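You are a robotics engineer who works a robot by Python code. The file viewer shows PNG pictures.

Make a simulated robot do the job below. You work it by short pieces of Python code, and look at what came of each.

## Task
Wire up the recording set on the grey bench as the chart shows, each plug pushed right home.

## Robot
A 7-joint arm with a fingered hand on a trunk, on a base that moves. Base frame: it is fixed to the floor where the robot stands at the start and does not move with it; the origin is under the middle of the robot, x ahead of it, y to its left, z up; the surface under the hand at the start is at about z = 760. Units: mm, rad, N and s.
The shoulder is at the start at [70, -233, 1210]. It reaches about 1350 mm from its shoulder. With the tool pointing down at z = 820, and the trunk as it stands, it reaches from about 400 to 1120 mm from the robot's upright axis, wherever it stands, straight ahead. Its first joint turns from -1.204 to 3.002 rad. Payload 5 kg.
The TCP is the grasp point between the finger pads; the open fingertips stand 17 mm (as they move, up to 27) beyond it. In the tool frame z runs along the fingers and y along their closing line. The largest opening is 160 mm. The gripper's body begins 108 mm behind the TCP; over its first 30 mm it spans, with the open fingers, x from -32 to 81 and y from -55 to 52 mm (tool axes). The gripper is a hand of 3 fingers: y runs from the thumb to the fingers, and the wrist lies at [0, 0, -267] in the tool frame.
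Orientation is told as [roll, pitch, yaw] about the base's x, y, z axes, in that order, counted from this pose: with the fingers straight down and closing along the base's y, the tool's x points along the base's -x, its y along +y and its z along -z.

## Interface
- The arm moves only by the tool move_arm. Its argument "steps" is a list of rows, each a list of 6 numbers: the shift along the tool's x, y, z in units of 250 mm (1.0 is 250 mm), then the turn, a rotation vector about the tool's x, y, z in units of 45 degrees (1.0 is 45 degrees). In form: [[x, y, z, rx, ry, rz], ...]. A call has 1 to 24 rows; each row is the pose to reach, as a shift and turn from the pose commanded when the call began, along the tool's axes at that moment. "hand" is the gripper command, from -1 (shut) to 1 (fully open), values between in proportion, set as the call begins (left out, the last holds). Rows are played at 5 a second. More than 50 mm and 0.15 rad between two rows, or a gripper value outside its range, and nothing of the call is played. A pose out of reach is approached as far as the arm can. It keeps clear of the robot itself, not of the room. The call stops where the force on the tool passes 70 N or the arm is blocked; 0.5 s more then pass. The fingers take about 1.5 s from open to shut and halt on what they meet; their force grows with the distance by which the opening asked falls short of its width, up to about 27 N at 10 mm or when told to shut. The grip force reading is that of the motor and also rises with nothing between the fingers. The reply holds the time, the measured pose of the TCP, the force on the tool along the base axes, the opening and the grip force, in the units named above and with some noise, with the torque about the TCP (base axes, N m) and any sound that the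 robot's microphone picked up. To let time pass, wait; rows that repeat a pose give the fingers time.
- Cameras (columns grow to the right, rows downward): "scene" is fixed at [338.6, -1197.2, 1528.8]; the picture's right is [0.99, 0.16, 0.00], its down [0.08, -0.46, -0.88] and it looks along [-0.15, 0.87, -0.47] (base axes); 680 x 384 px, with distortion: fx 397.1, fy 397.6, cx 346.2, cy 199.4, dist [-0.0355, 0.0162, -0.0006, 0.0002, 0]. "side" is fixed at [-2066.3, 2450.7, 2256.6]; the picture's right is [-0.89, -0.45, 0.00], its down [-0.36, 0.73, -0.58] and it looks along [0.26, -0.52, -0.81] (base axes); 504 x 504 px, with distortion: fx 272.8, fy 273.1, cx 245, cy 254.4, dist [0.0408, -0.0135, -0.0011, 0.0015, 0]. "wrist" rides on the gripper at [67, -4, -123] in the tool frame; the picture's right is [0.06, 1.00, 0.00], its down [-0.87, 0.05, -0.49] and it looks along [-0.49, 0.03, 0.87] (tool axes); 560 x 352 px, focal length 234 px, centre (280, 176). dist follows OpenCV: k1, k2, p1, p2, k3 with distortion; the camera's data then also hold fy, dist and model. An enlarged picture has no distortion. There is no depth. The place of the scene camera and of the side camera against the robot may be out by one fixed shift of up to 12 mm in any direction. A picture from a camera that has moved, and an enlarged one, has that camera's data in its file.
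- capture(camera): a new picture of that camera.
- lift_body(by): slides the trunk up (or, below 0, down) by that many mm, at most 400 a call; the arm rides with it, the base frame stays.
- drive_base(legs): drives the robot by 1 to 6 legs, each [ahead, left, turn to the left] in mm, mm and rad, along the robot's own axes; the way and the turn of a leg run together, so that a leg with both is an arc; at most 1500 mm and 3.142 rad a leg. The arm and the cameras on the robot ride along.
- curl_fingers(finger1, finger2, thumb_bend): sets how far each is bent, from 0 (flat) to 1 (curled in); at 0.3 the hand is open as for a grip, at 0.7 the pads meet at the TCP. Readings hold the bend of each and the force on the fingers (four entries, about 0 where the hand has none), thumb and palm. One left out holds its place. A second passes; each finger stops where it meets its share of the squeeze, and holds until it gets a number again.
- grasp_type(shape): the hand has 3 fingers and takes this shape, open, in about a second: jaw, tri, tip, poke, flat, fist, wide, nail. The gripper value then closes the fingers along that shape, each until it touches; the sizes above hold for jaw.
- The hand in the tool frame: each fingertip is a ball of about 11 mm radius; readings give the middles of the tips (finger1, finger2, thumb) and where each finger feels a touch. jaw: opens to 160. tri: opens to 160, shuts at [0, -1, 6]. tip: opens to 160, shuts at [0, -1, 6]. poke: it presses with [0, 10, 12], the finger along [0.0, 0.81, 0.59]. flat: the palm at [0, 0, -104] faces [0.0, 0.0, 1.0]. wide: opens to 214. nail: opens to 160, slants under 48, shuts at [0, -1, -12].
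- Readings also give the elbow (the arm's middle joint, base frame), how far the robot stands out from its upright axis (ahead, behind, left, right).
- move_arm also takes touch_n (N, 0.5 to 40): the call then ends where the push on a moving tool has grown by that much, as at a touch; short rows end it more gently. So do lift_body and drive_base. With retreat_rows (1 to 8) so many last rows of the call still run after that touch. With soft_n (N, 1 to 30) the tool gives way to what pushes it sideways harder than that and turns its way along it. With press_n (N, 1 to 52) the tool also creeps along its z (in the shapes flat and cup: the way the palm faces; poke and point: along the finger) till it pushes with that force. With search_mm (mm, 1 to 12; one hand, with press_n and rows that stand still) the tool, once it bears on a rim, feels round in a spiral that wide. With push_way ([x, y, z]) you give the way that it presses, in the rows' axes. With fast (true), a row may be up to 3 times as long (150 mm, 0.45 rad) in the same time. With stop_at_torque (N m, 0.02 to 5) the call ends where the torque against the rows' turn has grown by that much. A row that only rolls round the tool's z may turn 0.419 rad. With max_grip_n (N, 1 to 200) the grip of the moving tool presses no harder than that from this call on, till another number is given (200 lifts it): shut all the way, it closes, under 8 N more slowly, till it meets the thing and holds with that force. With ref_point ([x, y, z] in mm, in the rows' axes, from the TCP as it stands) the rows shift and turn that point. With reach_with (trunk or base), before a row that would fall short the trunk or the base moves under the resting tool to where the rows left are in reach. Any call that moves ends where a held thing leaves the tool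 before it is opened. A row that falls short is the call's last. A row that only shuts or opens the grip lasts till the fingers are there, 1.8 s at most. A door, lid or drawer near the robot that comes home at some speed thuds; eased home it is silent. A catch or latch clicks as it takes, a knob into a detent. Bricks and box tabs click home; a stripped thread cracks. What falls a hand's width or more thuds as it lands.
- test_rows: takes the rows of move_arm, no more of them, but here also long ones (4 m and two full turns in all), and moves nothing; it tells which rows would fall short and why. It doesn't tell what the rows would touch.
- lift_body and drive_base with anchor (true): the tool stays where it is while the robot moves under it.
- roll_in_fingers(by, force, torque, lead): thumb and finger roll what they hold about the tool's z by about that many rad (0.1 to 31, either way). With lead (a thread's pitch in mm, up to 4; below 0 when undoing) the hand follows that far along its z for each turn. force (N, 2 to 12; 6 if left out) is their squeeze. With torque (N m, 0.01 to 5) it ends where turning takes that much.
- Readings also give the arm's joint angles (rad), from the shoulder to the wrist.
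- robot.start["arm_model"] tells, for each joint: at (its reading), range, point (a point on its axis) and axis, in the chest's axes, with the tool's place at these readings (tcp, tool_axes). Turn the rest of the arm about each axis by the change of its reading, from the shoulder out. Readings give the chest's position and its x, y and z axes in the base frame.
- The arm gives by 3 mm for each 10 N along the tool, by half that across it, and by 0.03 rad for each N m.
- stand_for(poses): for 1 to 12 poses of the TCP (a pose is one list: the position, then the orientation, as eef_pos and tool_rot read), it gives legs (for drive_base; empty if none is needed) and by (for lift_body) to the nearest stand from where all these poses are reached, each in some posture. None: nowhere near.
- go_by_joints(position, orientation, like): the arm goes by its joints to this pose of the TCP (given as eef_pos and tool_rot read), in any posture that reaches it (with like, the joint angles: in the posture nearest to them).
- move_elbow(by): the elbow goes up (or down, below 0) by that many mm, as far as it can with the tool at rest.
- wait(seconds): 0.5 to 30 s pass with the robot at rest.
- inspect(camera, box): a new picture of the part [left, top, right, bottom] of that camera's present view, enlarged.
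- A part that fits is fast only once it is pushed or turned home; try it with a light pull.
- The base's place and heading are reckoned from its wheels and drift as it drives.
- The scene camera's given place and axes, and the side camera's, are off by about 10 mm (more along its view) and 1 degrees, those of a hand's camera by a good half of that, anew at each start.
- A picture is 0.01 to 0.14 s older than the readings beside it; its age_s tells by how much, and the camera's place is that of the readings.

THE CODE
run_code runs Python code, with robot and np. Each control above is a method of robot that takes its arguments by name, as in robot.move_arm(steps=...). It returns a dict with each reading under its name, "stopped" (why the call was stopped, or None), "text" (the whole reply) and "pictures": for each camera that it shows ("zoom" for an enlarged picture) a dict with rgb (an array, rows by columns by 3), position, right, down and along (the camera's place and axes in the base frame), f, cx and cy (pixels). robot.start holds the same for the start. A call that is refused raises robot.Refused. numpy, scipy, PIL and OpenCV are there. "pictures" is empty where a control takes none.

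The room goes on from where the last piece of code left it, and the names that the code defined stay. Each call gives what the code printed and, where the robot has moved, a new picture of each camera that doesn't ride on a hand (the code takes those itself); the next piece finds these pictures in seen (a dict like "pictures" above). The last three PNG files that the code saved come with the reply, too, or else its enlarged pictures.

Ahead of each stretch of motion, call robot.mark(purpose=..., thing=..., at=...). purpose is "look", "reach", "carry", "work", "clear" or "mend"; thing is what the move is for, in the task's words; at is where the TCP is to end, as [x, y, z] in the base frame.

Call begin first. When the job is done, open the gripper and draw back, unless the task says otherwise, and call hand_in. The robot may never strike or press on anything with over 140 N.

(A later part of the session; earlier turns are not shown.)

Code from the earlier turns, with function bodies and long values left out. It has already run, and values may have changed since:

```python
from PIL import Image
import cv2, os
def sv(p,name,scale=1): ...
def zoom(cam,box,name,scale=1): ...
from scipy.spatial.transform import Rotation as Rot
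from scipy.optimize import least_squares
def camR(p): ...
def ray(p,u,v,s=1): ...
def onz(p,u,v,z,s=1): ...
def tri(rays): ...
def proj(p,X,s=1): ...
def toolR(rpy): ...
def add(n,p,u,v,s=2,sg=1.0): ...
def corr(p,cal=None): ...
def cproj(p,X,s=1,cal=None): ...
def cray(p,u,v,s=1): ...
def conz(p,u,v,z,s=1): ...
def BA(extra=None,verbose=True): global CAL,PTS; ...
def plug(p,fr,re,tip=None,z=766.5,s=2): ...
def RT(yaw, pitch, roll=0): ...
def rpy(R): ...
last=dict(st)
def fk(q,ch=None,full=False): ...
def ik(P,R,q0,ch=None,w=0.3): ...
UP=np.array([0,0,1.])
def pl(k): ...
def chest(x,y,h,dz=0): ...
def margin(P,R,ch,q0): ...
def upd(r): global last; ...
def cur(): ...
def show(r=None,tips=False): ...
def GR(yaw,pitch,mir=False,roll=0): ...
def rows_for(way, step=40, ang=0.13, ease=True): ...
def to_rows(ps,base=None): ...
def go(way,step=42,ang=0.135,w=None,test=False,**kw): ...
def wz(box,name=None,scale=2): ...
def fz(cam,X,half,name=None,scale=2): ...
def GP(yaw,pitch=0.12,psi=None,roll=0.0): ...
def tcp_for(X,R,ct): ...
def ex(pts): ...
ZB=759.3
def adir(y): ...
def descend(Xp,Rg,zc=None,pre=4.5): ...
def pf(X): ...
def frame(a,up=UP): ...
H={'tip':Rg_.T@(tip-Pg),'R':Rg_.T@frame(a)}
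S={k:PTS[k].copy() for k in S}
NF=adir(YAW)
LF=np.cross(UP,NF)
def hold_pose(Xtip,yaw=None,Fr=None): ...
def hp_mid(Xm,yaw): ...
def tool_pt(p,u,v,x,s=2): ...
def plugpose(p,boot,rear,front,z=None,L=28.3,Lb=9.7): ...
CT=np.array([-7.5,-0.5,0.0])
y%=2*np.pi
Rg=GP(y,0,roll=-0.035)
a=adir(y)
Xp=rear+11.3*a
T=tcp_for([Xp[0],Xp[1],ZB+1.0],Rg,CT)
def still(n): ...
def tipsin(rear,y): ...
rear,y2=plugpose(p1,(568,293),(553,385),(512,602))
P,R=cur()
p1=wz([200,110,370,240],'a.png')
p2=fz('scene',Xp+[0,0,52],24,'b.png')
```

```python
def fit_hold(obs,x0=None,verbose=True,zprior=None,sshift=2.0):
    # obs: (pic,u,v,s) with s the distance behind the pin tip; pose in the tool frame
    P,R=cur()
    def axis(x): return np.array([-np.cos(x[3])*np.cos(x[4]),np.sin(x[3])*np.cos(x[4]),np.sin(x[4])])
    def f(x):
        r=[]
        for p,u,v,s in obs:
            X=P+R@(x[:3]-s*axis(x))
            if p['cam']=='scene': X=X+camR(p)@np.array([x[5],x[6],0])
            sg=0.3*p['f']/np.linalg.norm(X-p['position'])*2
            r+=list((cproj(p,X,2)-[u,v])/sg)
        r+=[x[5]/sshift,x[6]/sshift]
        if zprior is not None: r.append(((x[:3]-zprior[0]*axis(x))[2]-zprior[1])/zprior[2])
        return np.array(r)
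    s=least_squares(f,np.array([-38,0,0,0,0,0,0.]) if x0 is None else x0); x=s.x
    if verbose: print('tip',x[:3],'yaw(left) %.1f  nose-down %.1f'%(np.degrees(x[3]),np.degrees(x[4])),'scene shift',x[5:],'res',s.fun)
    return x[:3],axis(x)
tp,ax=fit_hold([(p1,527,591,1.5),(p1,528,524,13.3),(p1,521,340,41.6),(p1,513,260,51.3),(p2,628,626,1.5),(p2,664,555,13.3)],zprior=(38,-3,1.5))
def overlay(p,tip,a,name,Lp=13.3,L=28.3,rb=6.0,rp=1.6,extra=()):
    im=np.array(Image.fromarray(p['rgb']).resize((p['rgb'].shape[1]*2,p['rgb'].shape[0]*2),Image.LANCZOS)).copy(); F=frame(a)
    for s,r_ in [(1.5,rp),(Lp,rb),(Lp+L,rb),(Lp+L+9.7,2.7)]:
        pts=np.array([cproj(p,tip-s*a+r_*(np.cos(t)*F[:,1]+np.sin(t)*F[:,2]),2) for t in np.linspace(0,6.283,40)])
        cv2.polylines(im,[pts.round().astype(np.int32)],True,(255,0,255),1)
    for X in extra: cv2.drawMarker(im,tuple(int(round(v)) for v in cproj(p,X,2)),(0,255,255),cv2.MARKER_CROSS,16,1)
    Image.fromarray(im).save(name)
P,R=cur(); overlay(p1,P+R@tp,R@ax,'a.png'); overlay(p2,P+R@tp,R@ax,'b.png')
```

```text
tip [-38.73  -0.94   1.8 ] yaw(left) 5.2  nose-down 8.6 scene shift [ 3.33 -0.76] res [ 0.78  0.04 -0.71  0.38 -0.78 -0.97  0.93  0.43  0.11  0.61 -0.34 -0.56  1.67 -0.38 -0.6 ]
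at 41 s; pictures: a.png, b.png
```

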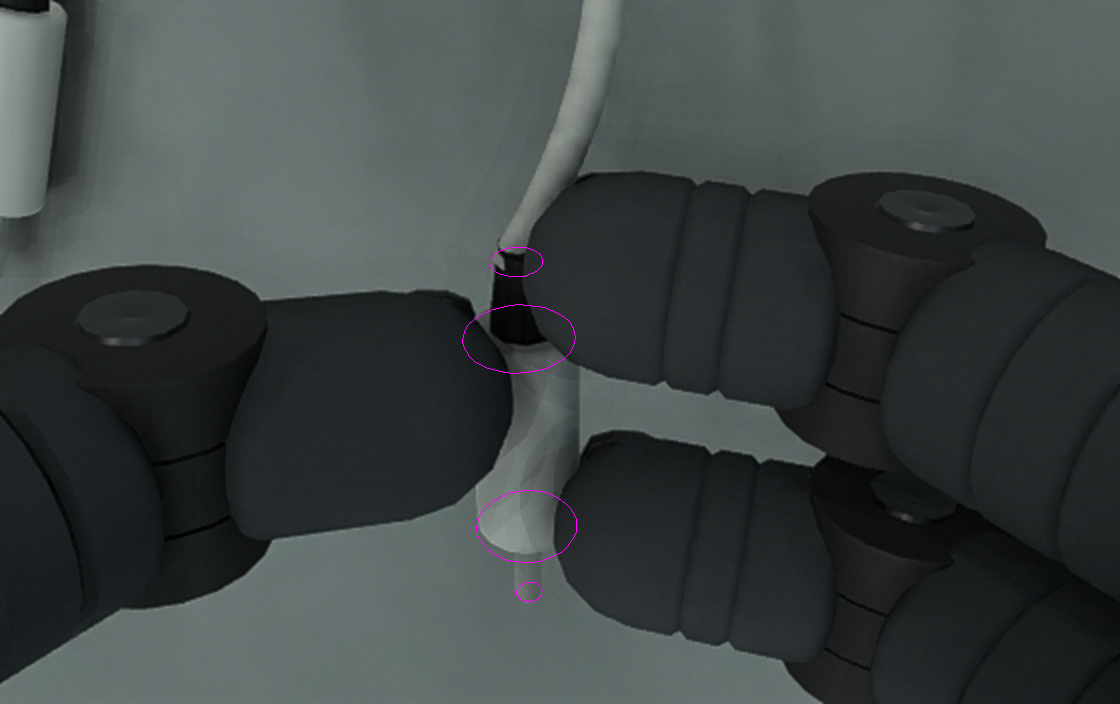

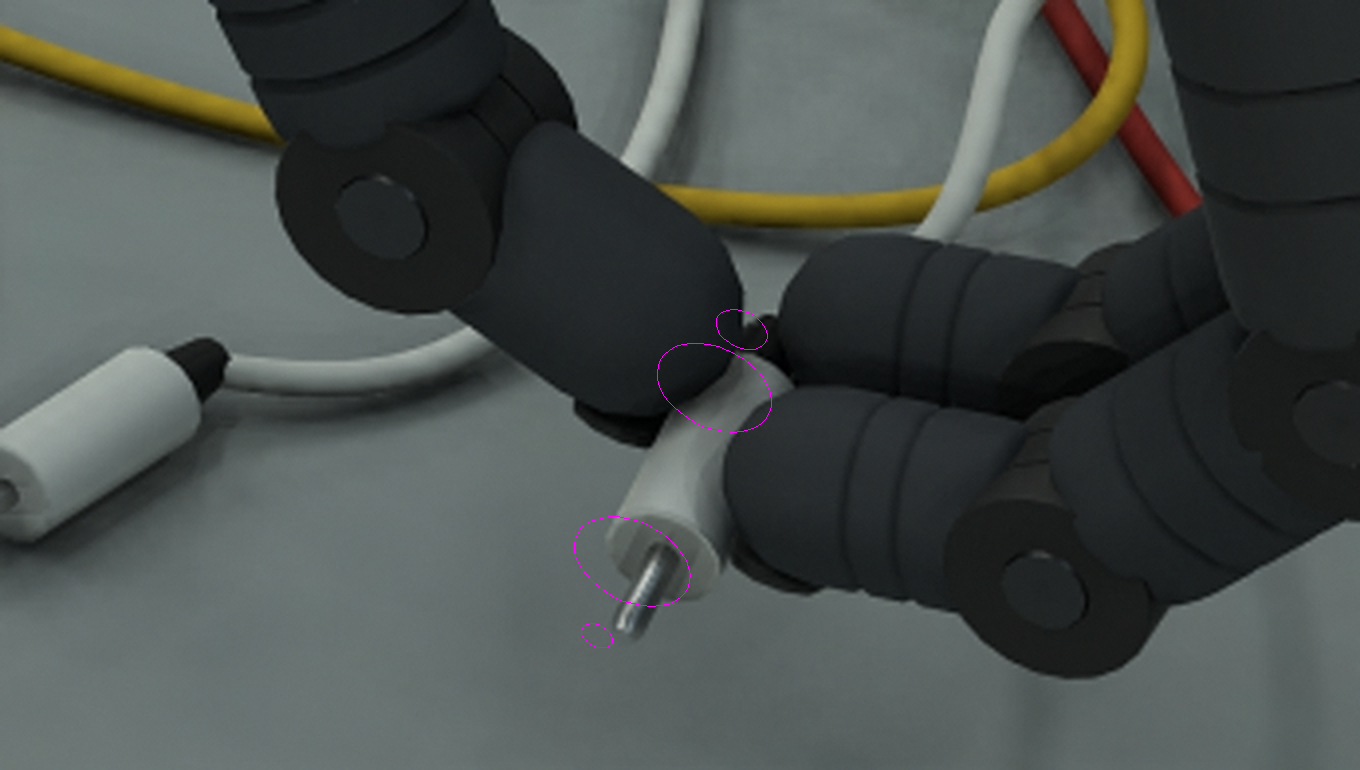

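```python
def set_hold(tp,ax,roll=0.0):
    global H
    F=frame(ax,up=np.array([0,0,-1.]))@Rot.from_euler('x',-roll).as_matrix()
    H={'tip':np.array(tp),'R':F}
set_hold(tp,ax)
way=[hp_mid([610,-198,820],np.radians(195)),hp_mid([625,-196,830],np.radians(110)),hp_mid([660,-192,818],np.radians(30)),hold_pose(S['MIC']-22*NF)]
go(way,test=True)
robot.mark(purpose='carry',thing='white lead plug to MIC',at=list(way[-1][0]))
go(way); print(last.get('touch'))
p1=wz([200,120,370,250],'a.png'); p2=fz('scene',S['MIC']-25*NF,24,'b.png'); p3=wz(None,'c.png')
```

```text
33 every row is in reach
fingertips at the last pose, as now bent (base frame): [[683.0, -176.0, 806.0], [713.0, -177.0, 811.0], [692.0, -202.0, 809.0]]
t 49.1 pos [697.1, -187.4, 798.8] rot [0.008, -0.146, -0.224] F [1.1, -0.2, -0.6] T [0.0, -0.04, 0.04] w 0.0 grip 20.3 stop None
   q [1.772, 0.688, -1.962, 2.056, -1.26, -0.133, 1.566] tips [[15.1, 7.0, -11.6], [-14.4, 11.1, -12.4], [-0.3, -15.9, -11.0]] ff [4.4, 8.0, 0.0, 0.0, 19.9, 0.0]
[[14.1, -0.7, -5.6], [-21.2, 4.4, -1.4], [0.0, -7.4, -2.3]]
at 49 s; pictures: scene, side, a.png, b.png, c.png
```

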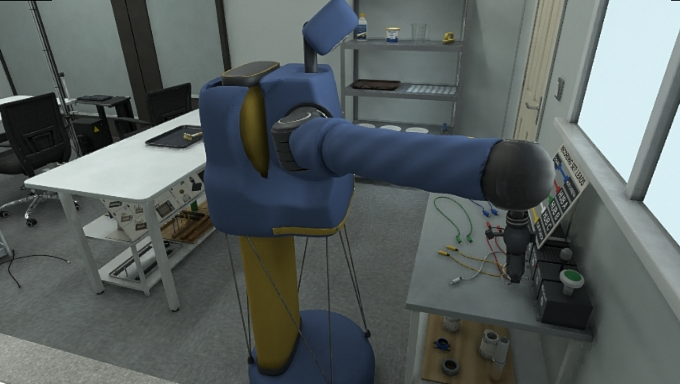

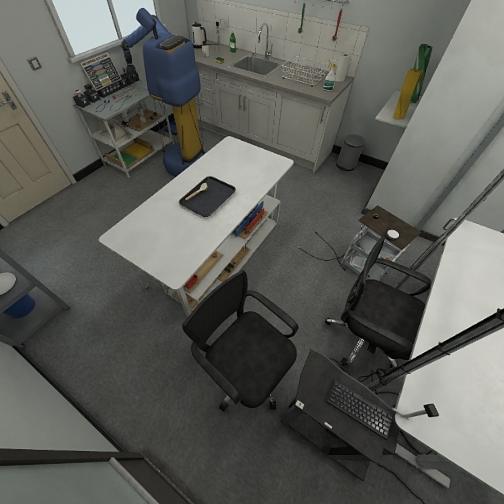

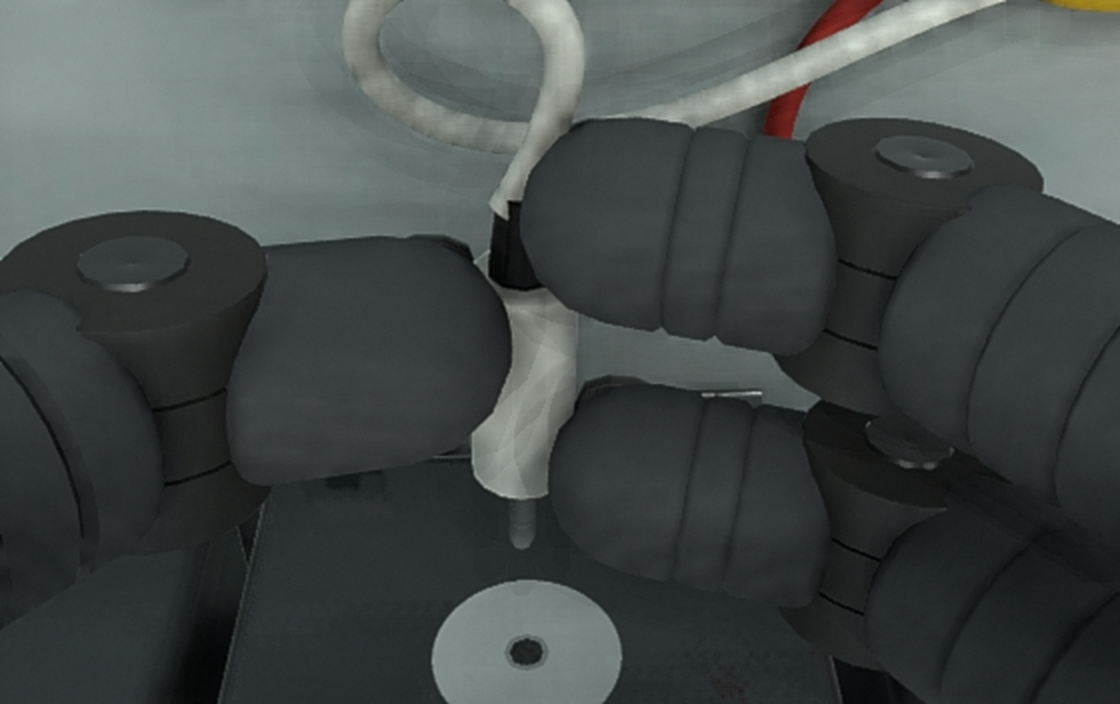

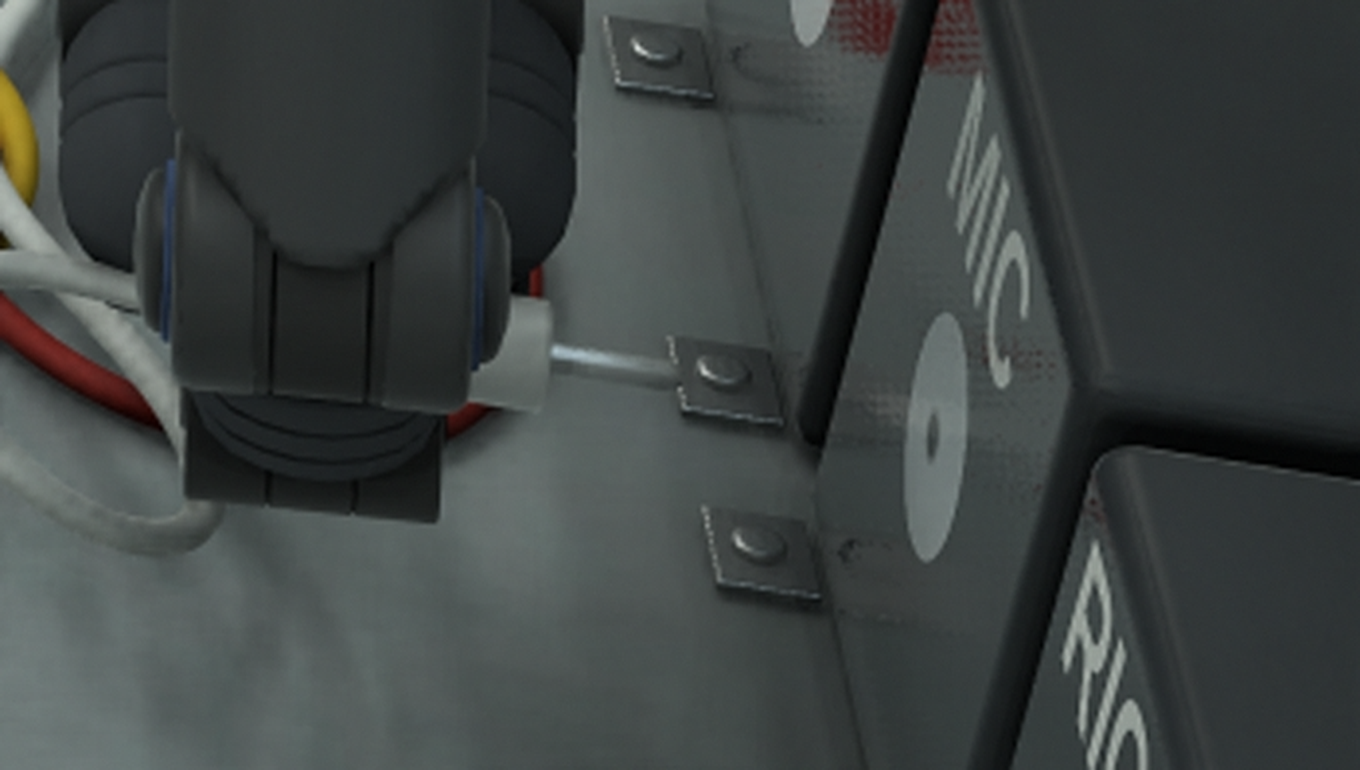

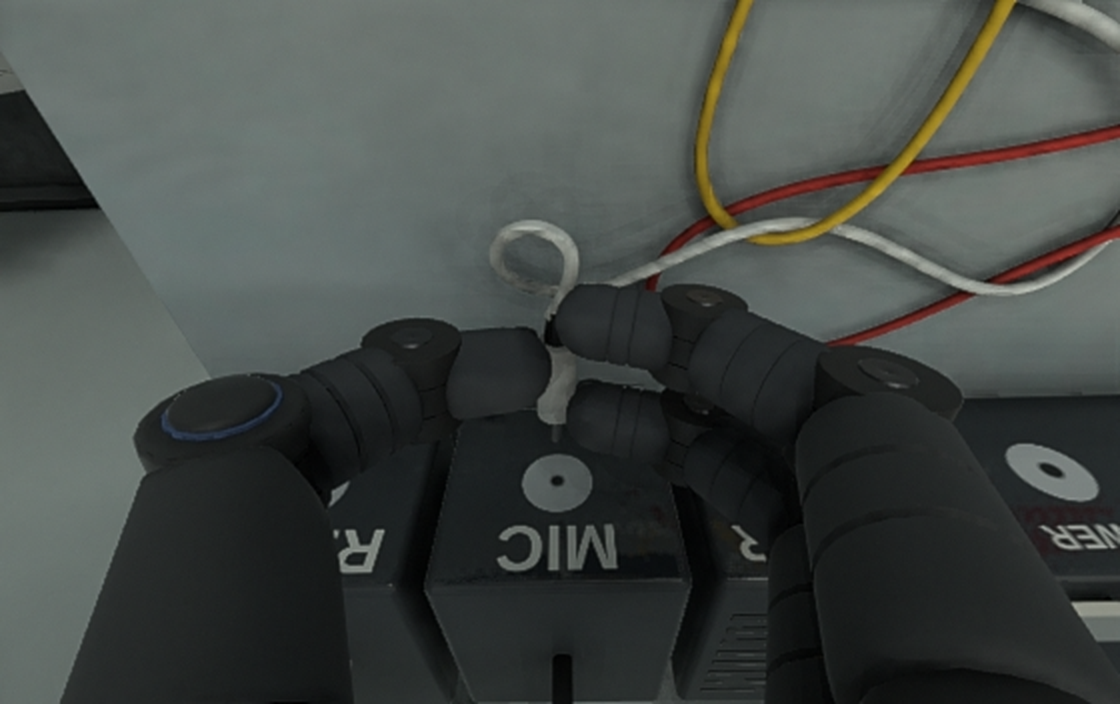

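```python
def rel(sock,obs_w,obs_s,pw,ps):
    # first entry of each list is the socket; returns points in (along,left,up) from the socket. The scene view is shifted to agree on the socket.
    Xs,e=tri([cray(pw,*obs_w[0],2),cray(ps,*obs_s[0],2)]); F=frame(NF); print('socket',Xs,'off map',F.T@(Xs-S[sock]),e)
    o,d=cray(pw,*obs_w[0],2); o2,d2=cray(ps,*obs_s[0],2); Xw=o+d*((Xs-o)@d); sh=Xw-(o2+d2*((Xs-o2)@d2))
    out=[]
    for a_,b_ in zip(obs_w[1:],obs_s[1:]):
        o2,d2=cray(ps,*b_,2); X,e=tri([cray(pw,*a_,2),(o2+sh,d2)]); out.append(X); print('  rel',F.T@(X-Xw),e)
    return Xw,out
Xs,pts=rel('MIC',[(526,652),(522,538),(523,465)],[(933,437),(668,372),(548,354)],p1,p2)
P,R=cur(); print([R.T@(X-P) for X in pts])
overlay(p1,P+R@H['tip'],R@H['R'][:,0],'a.png',extra=[S['MIC']]); overlay(p2,P+R@H['tip'],R@H['R'][:,0],'b.png',extra=[S['MIC']])
print(cproj(p2,S['MIC'],2)-cproj(p2,S['MIC']-22*NF,2))
```

```text
socket [ 756.16 -200.4   802.6 ] off map [-0.56 -1.13  0.53] [0.11 0.11]
  rel [-26.34   0.44   2.7 ] [0.1 0.1]
  rel [-38.09   1.05   2.01] [0.04 0.04]
[array([-34.85,  -1.57,  -1.53]), array([-23.12,  -2.06,  -2.56])]
[224.61  35.65]
at 49 s; pictures: a.png, b.png
```

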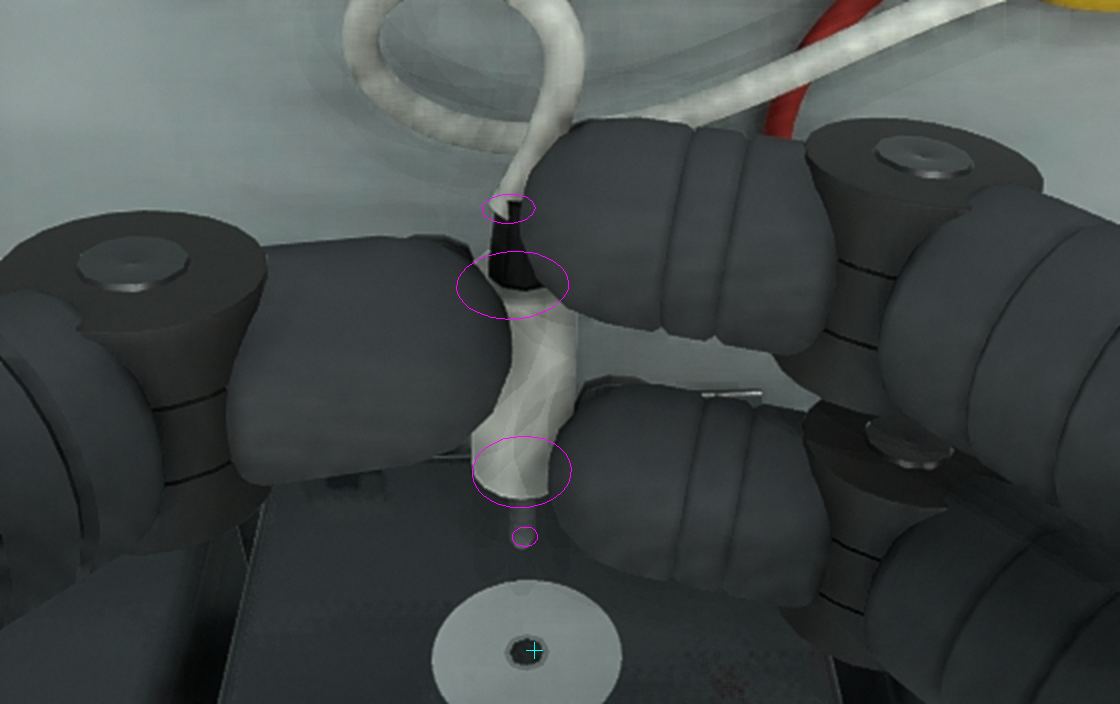

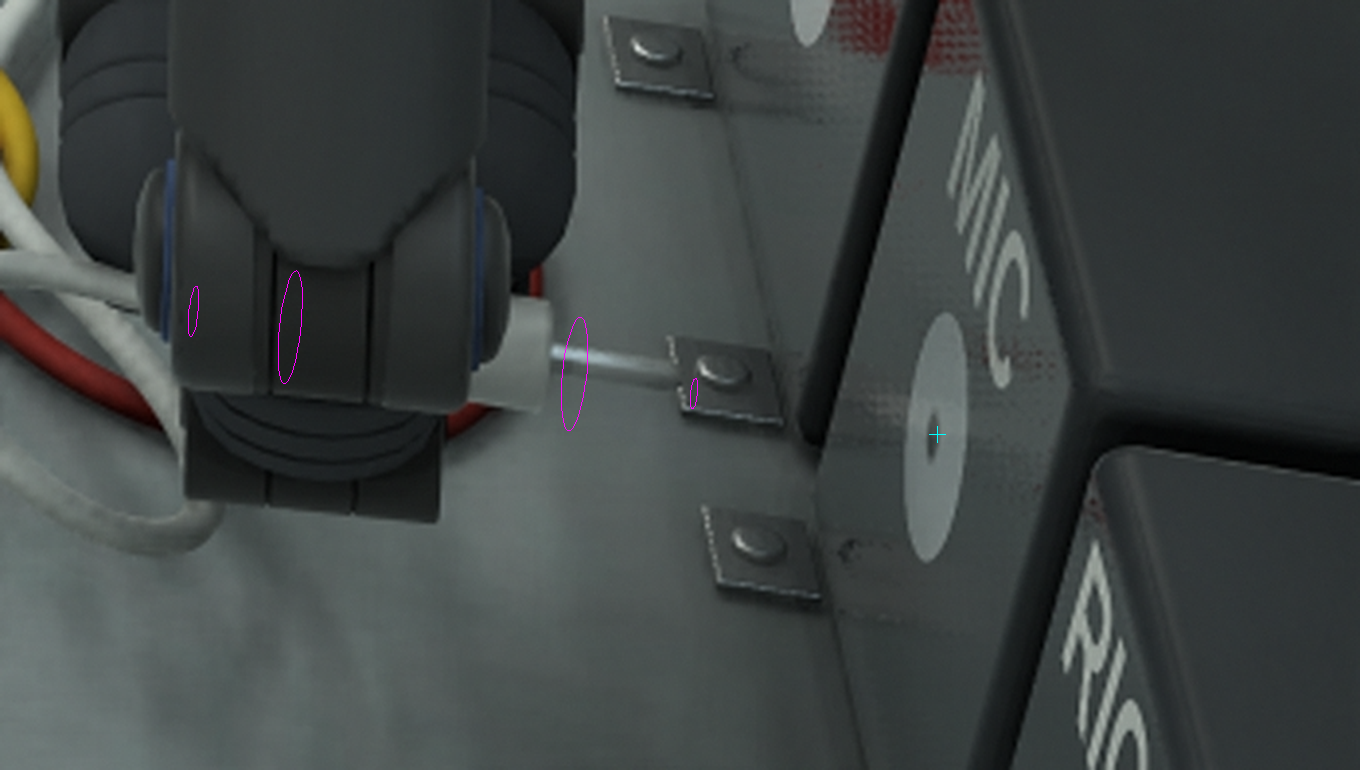

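```python
tp,ax=fit_hold([(p1,522,538,1.5),(p1,523,463,13.3),(p1,527,262,41.6)],zprior=(1.5,-1.53,0.2))
def axv(yl,nd): yl,nd=np.radians([yl,nd]); return np.array([-np.cos(yl)*np.cos(nd),np.sin(yl)*np.cos(nd),np.sin(nd)])
ax=axv(2.5,8.0); tp=np.array([-34.85,-1.57,-1.53])+1.5*ax
set_hold(tp,ax)
def tiprel(Xs):
    P,R=cur(); F=frame(NF); v=F.T@(P+R@H['tip']-Xs); a_=F.T@R@H['R'][:,0]; print('tip rel',v,'axis left/up deg',np.degrees(a_[1:]),'F',F.T@np.array(last['wrist_force'])); return v
go([hold_pose(Xs-12*NF),hold_pose(Xs-4*NF)],step=6); tiprel(Xs)
p1=wz([220,150,340,250],'a.png'); p2=fz('scene',S['MIC']-15*NF,16,'b.png')
```

```text
tip [-36.34  -1.47  -1.41] yaw(left) 2.5  nose-down 4.4 scene shift [0. 0.] res [-0.06 -0.36  0.08  0.59 -0.02 -0.22  0.    0.    0.01]
t 50.4 pos [717.0, -191.8, 796.9] rot [0.011, -0.142, -0.173] F [0.0, 0.6, 0.1] T [0.02, -0.03, 0.04] w 0.0 grip 20.2 stop None
   q [1.765, 0.689, -1.96, 2.005, -1.246, -0.12, 1.463] tips [[15.1, 7.0, -11.6], [-14.4, 11.1, -12.4], [-0.3, -15.9, -11.0]] ff [4.4, 7.9, 0.0, 0.1, 19.8, 0.1]
tip rel [-4.32  0.36  0.66] axis left/up deg [0.03 0.16] F [-0.08  0.6   0.1 ]
at 50 s; pictures: scene, side, a.png, b.png
```

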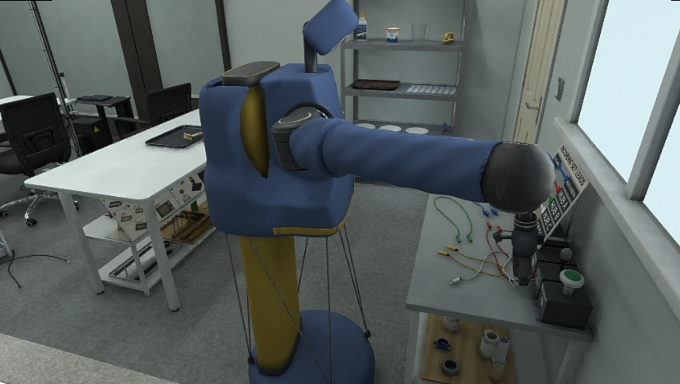

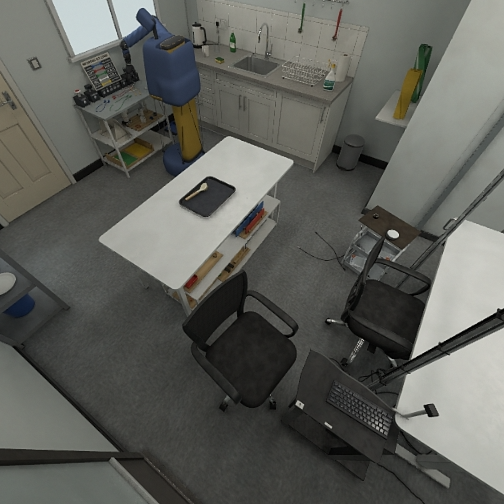

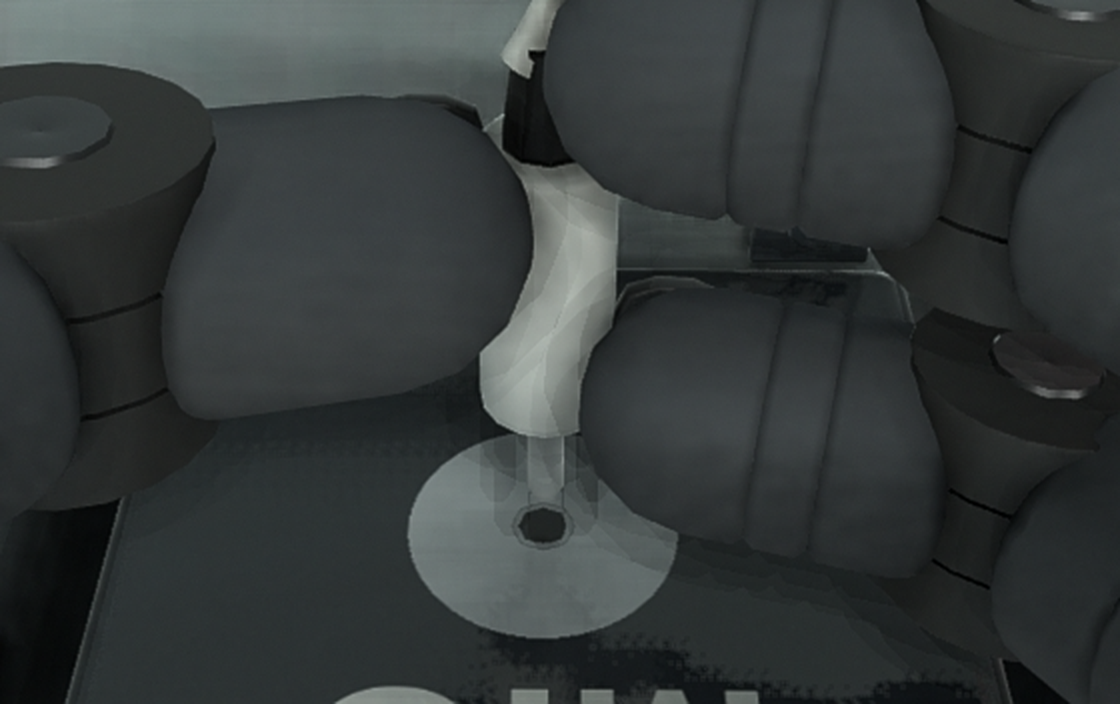

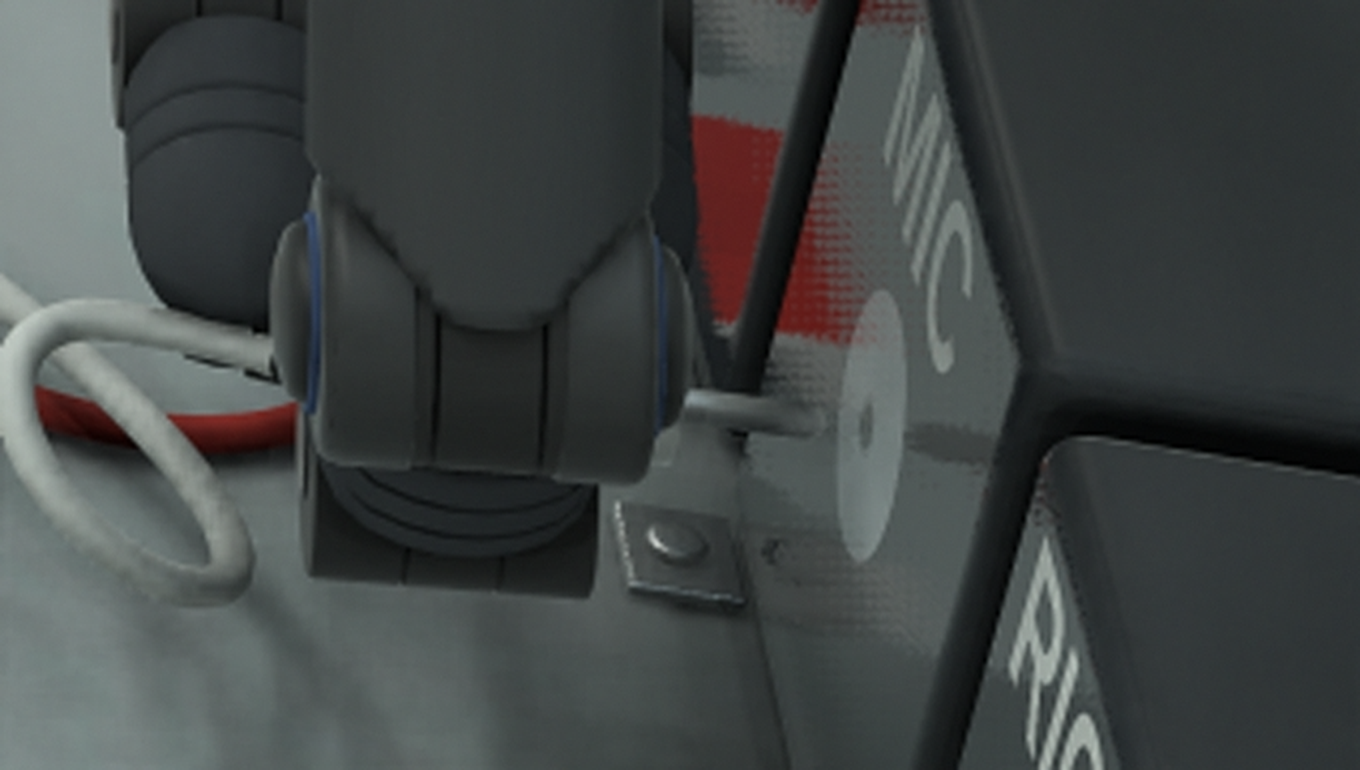

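```python
robot.mark(purpose='work',thing='white plug into MIC',at=list(hold_pose(Xs+13.3*NF)[0]))
def push(Xs,depth,step=1.5,touch=8,corr=np.zeros(3)):
    P,R=cur(); v=frame(NF).T@(P+R@H['tip']-Xs); n=int(np.ceil(abs(depth-v[0])/step))
    ps=[(P+NF*(depth-v[0])*i/n+corr*min(1,i/2),R) for i in range(1,n+1)]
    r=upd(robot.move_arm(steps=to_rows(ps),touch_n=touch)); show(); tiprel(Xs); print(last.get('touch'),[l_ for l_ in r['text'].split('\n') if 'sound' in l_ or 'heard' in l_])
push(Xs,15,corr=-0.25*LF-0.2*UP); print(last['text'])
p1=wz([220,150,340,250],'a.png'); p2=fz('scene',S['MIC']-15*NF,16,'b.png')
```

```text
t 53.1 pos [728.3, -194.5, 797.1] rot [0.009, -0.144, -0.171] F [-0.3, 2.1, 0.9] T [-0.01, 0.01, 0.06] w 0.0 grip 20.2 stop stopped in row 11: the force on the tool changed by as much as was asked; the commanded pose now lies on the row's line, as far along as the tool got
   q [1.773, 0.682, -1.972, 1.979, -1.234, -0.11, 1.442] tips [[15.1, 7.0, -11.6], [-15.3, 12.3, -12.0], [-0.3, -15.9, -11.0]] ff [4.1, 9.0, 0.1, 0.0, 20.2, 0.0]
tip rel [ 7.23 -0.79  0.94] axis left/up deg [0.13 0.27] F [-0.57  2.04  0.9 ]
[[14.1, -1.0, -6.4], [-21.3, 5.5, -1.8], [1.7, -8.3, -3.3]] []
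t: 53.1
eef_pos: [728.3, -194.5, 797.1]
tool_rot: [0.009, -0.144, -0.171]
wrist_force: [-0.3, 2.1, 0.9]
ft_torque: [-0.01, 0.01, 0.06]
width: 0.0
gripper_force: 20.2
shape: nail
bend: [0.75, 0.74, 0.6]
finger forces: [4.1, 9.0, 0.1, 0.0, 20.2, 0.0]
fingertips: [[15.1, 7.0, -11.6], [-15.3, 12.3, -12.0], [-0.3, -15.9, -11.0]]
touch: [[14.1, -1.0, -6.4], [-21.3, 5.5, -1.8], [1.7, -8.3, -3.3]]
joint angles: [1.773, 0.682, -1.972, 1.979, -1.234, -0.11, 1.442]
elbow: [520.3, -562.5, 1285.4]
joints allow a turn about the tool's z of: [1.571, -4.538]
trunk travel left (down, up): [-601.0, 339.0]
robot x, y, heading: [-2.3, -3.1, -0.001]
stands out: [762.0, 280.0, 280.0, 658.0]
chest position: [4.5, -4.9, 1210.7]
chest axes: [[1.0, 0.0, -0.0044], [0.0, 1.0, 0.0037], [0.0044, -0.0037, 1.0]]
stopped in row 11: the force on the tool changed by as much as was asked; the commanded pose now lies on the row's line, as far along as the tool got
at 53 s; pictures: scene, side, a.png, b.png
```

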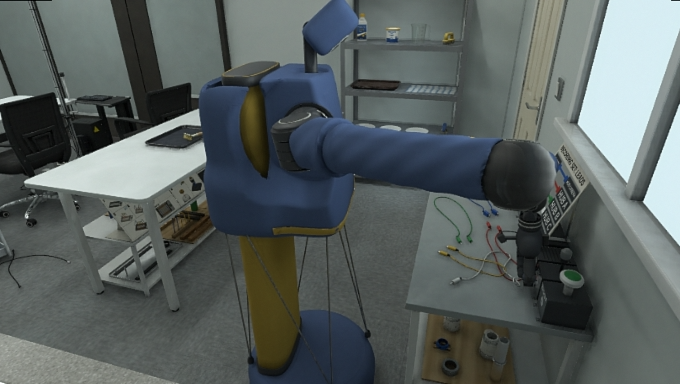

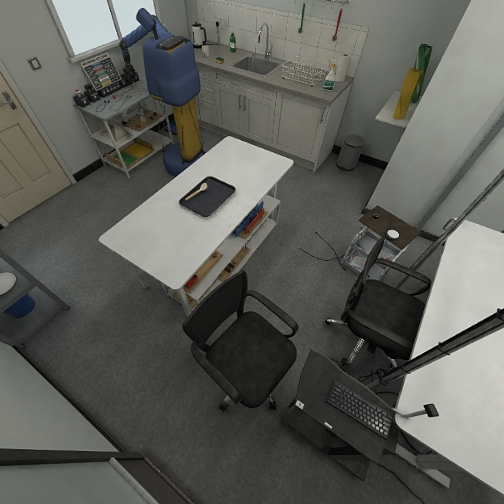

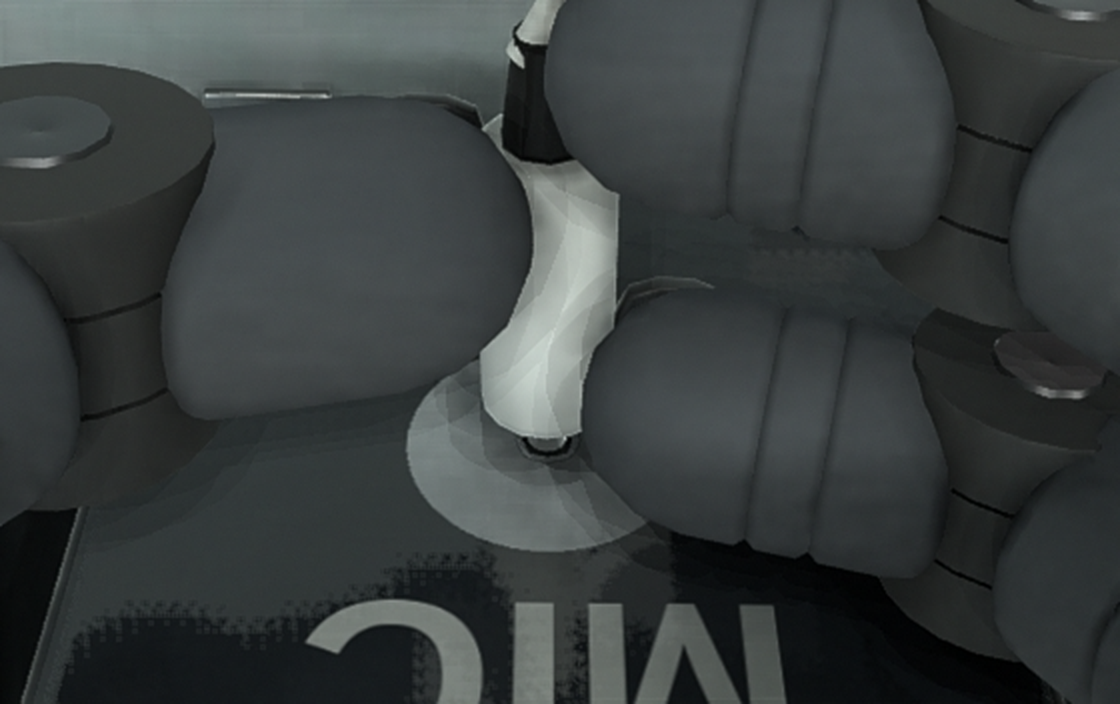

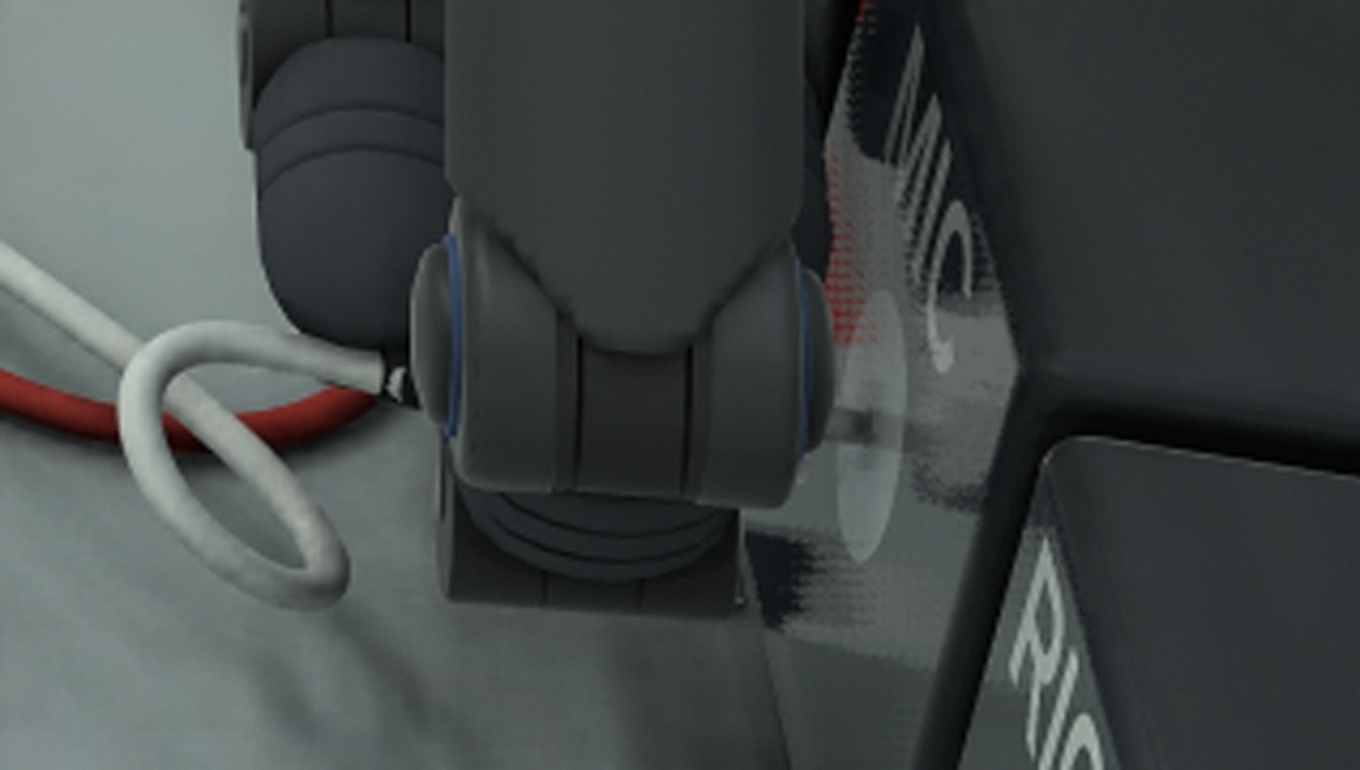

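```python
push(Xs,17.5,step=1.2,touch=22,corr=0.5*LF); print(last['text'])
p1=wz([220,150,340,250],'a.png'); p2=fz('scene',S['MIC']-15*NF,16,'b.png'); p3=fz('side',S['MIC']-15*NF,8,'c.png')
```

```text
t 55.2 pos [732.3, -194.3, 797.1] rot [0.008, -0.14, -0.172] F [-20.0, 2.2, 3.7] T [-0.01, -0.09, 0.06] w 0.0 grip 20.1 stop None
   q [1.768, 0.679, -1.97, 1.962, -1.234, -0.103, 1.428] tips [[15.1, 7.0, -11.6], [-14.9, 10.7, -11.2], [-0.3, -15.9, -11.0]] ff [6.3, 12.1, 0.1, 0.0, 22.9, 0.1]
tip rel [11.19 -0.11  0.79] axis left/up deg [0.07 0.03] F [-20.12  -0.39   3.7 ]
[[13.1, -1.2, -6.5], [-21.0, 4.3, -2.2], [-0.1, -7.9, -4.2]] []
t: 55.2
eef_pos: [732.3, -194.3, 797.1]
tool_rot: [0.008, -0.14, -0.172]
wrist_force: [-20.0, 2.2, 3.7]
ft_torque: [-0.01, -0.09, 0.06]
width: 0.0
gripper_force: 20.1
shape: nail
bend: [0.75, 0.74, 0.6]
finger forces: [6.3, 12.1, 0.1, 0.0, 22.9, 0.1]
fingertips: [[15.1, 7.0, -11.6], [-14.9, 10.7, -11.2], [-0.3, -15.9, -11.0]]
touch: [[13.1, -1.2, -6.5], [-21.0, 4.3, -2.2], [-0.1, -7.9, -4.2]]
joint angles: [1.768, 0.679, -1.97, 1.962, -1.234, -0.103, 1.428]
elbow: [523.8, -560.9, 1290.5]
joints allow a turn about the tool's z of: [1.571, -4.538]
trunk travel left (down, up): [-601.0, 339.0]
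robot x, y, heading: [-2.5, -3.1, -0.001]
stands out: [767.0, 280.0, 280.0, 655.0]
chest position: [4.0, -4.0, 1209.3]
chest axes: [[1.0, -0.0001, -0.0027], [0.0001, 1.0, 0.0036], [0.0027, -0.0036, 1.0]]
at 55 s; pictures: scene, side, a.png, b.png, c.png
```

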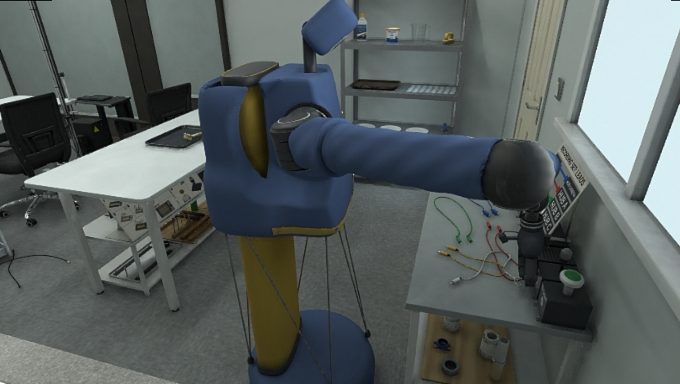

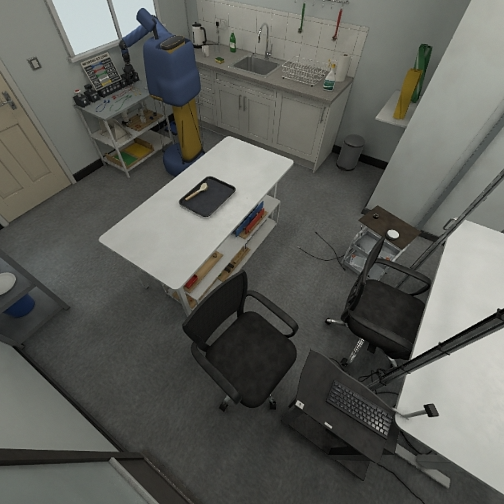

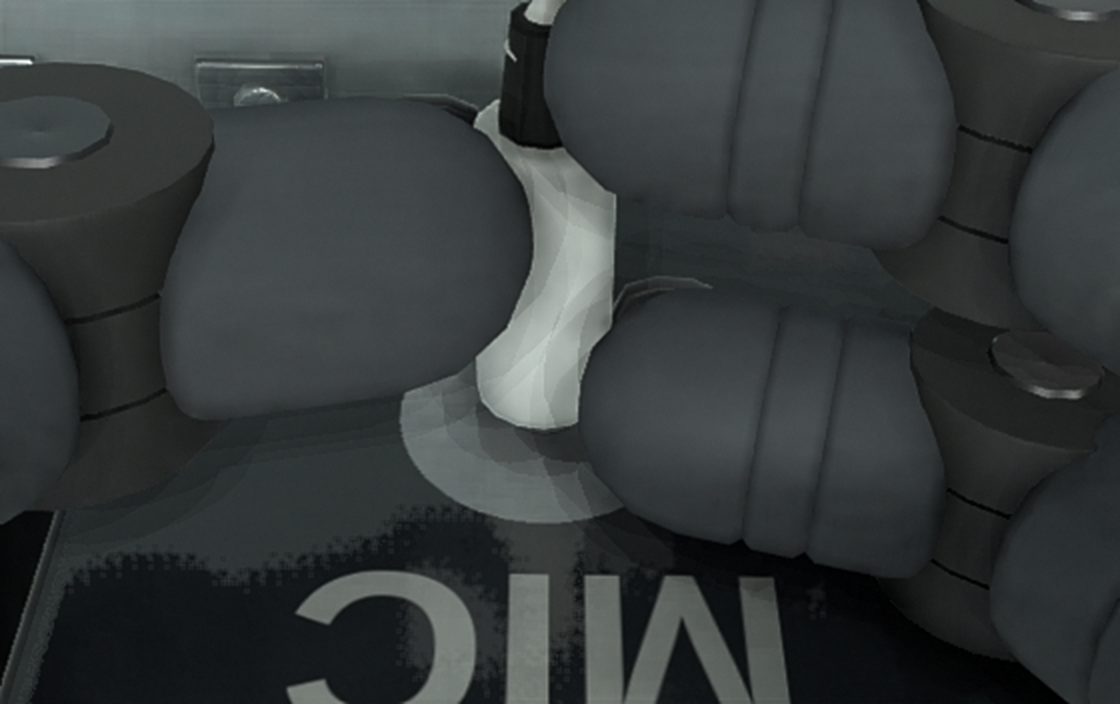

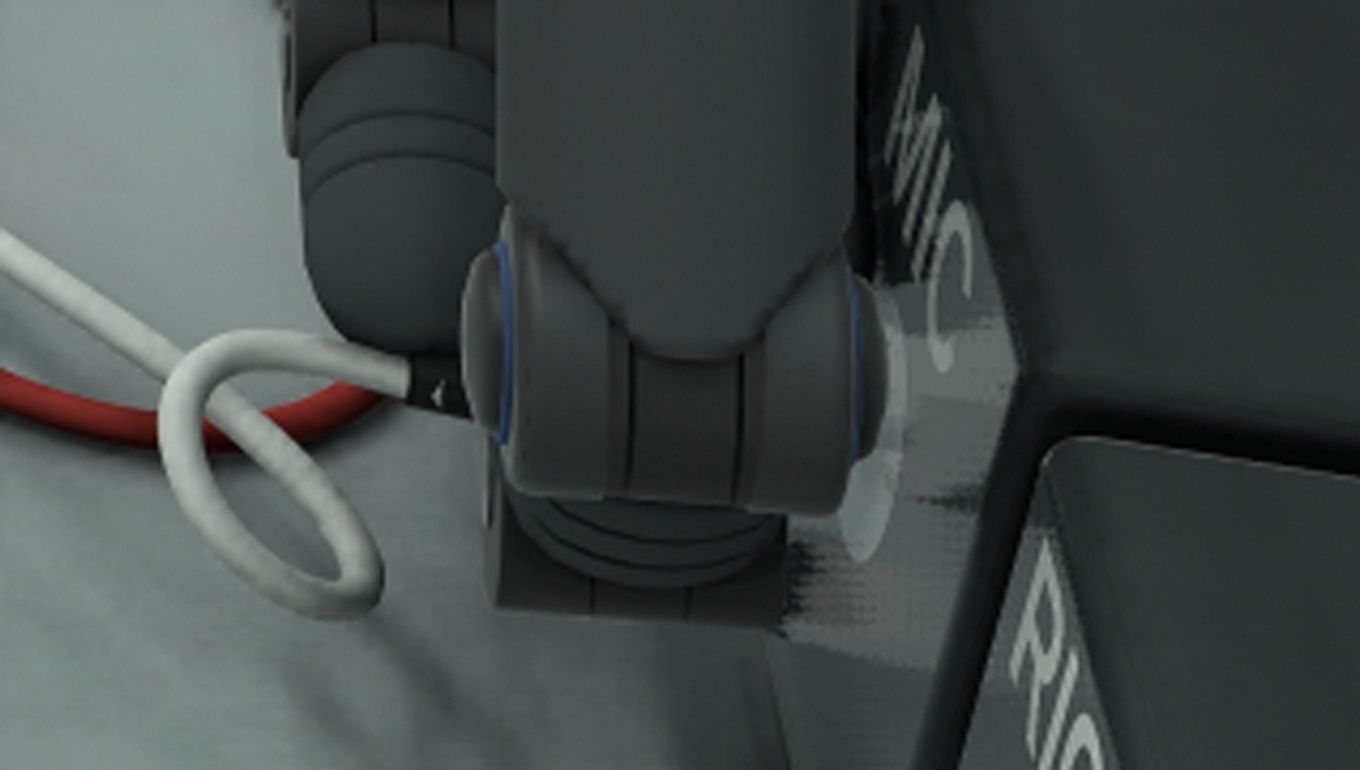

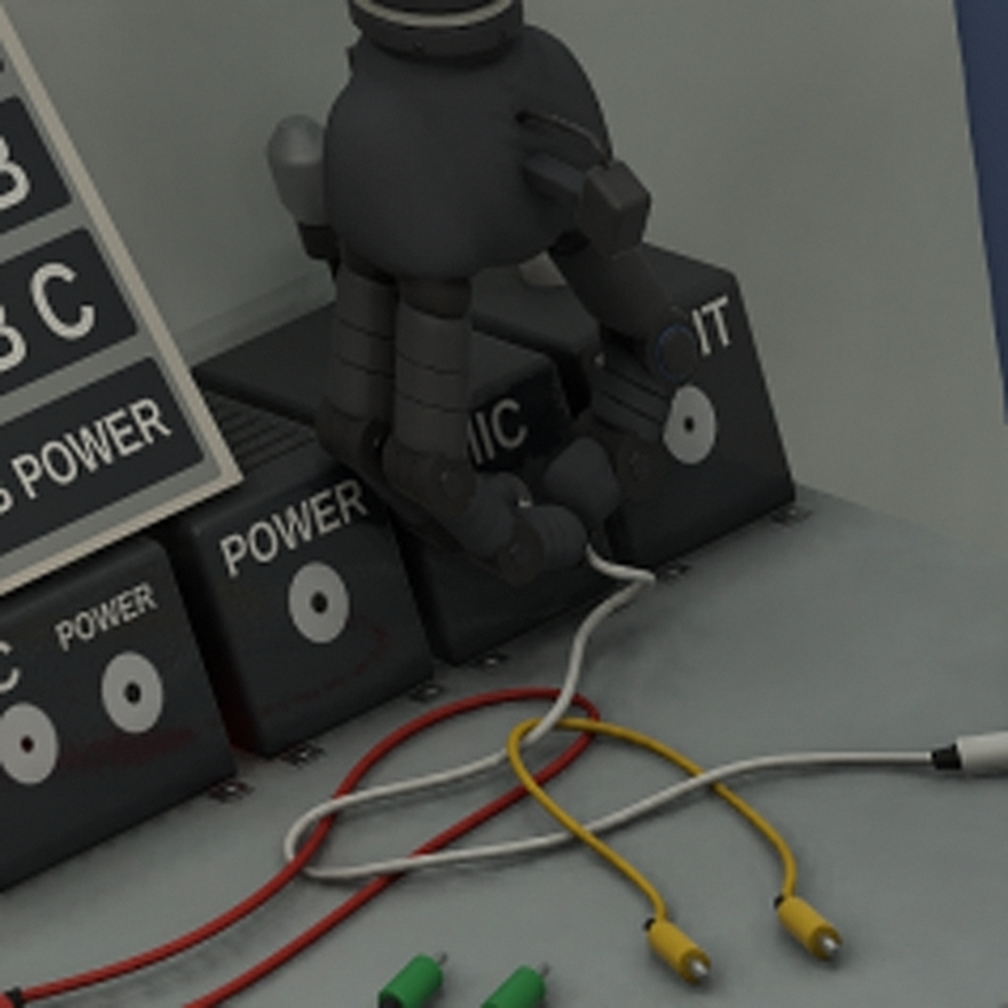

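```python
off=np.array([866,426])-cproj(p2,Xs,2)
for d in (36,38,40,42,44): print(d,cproj(p2,Xs-d*NF,2)+off)
P,R=cur()
for t in last['fingertips']: print(frame(NF).T@(P+R@np.array(t)-Xs))
overlay(p1,Xs+13.3*NF,NF,'a.png',extra=[Xs,Xs+12.5*UP,Xs-12.5*LF])
pz=wz([255,185,305,230],'b.png')
```

```text
36 [463.91 362.17]
38 [441.75 358.66]
40 [419.61 355.14]
42 [397.49 351.63]
44 [375.38 348.12]
[-40.77  10.56   3.86]
[-10.88  12.98   7.68]
[-26.41 -12.98   5.23]
at 55 s; pictures: a.png, b.png
```

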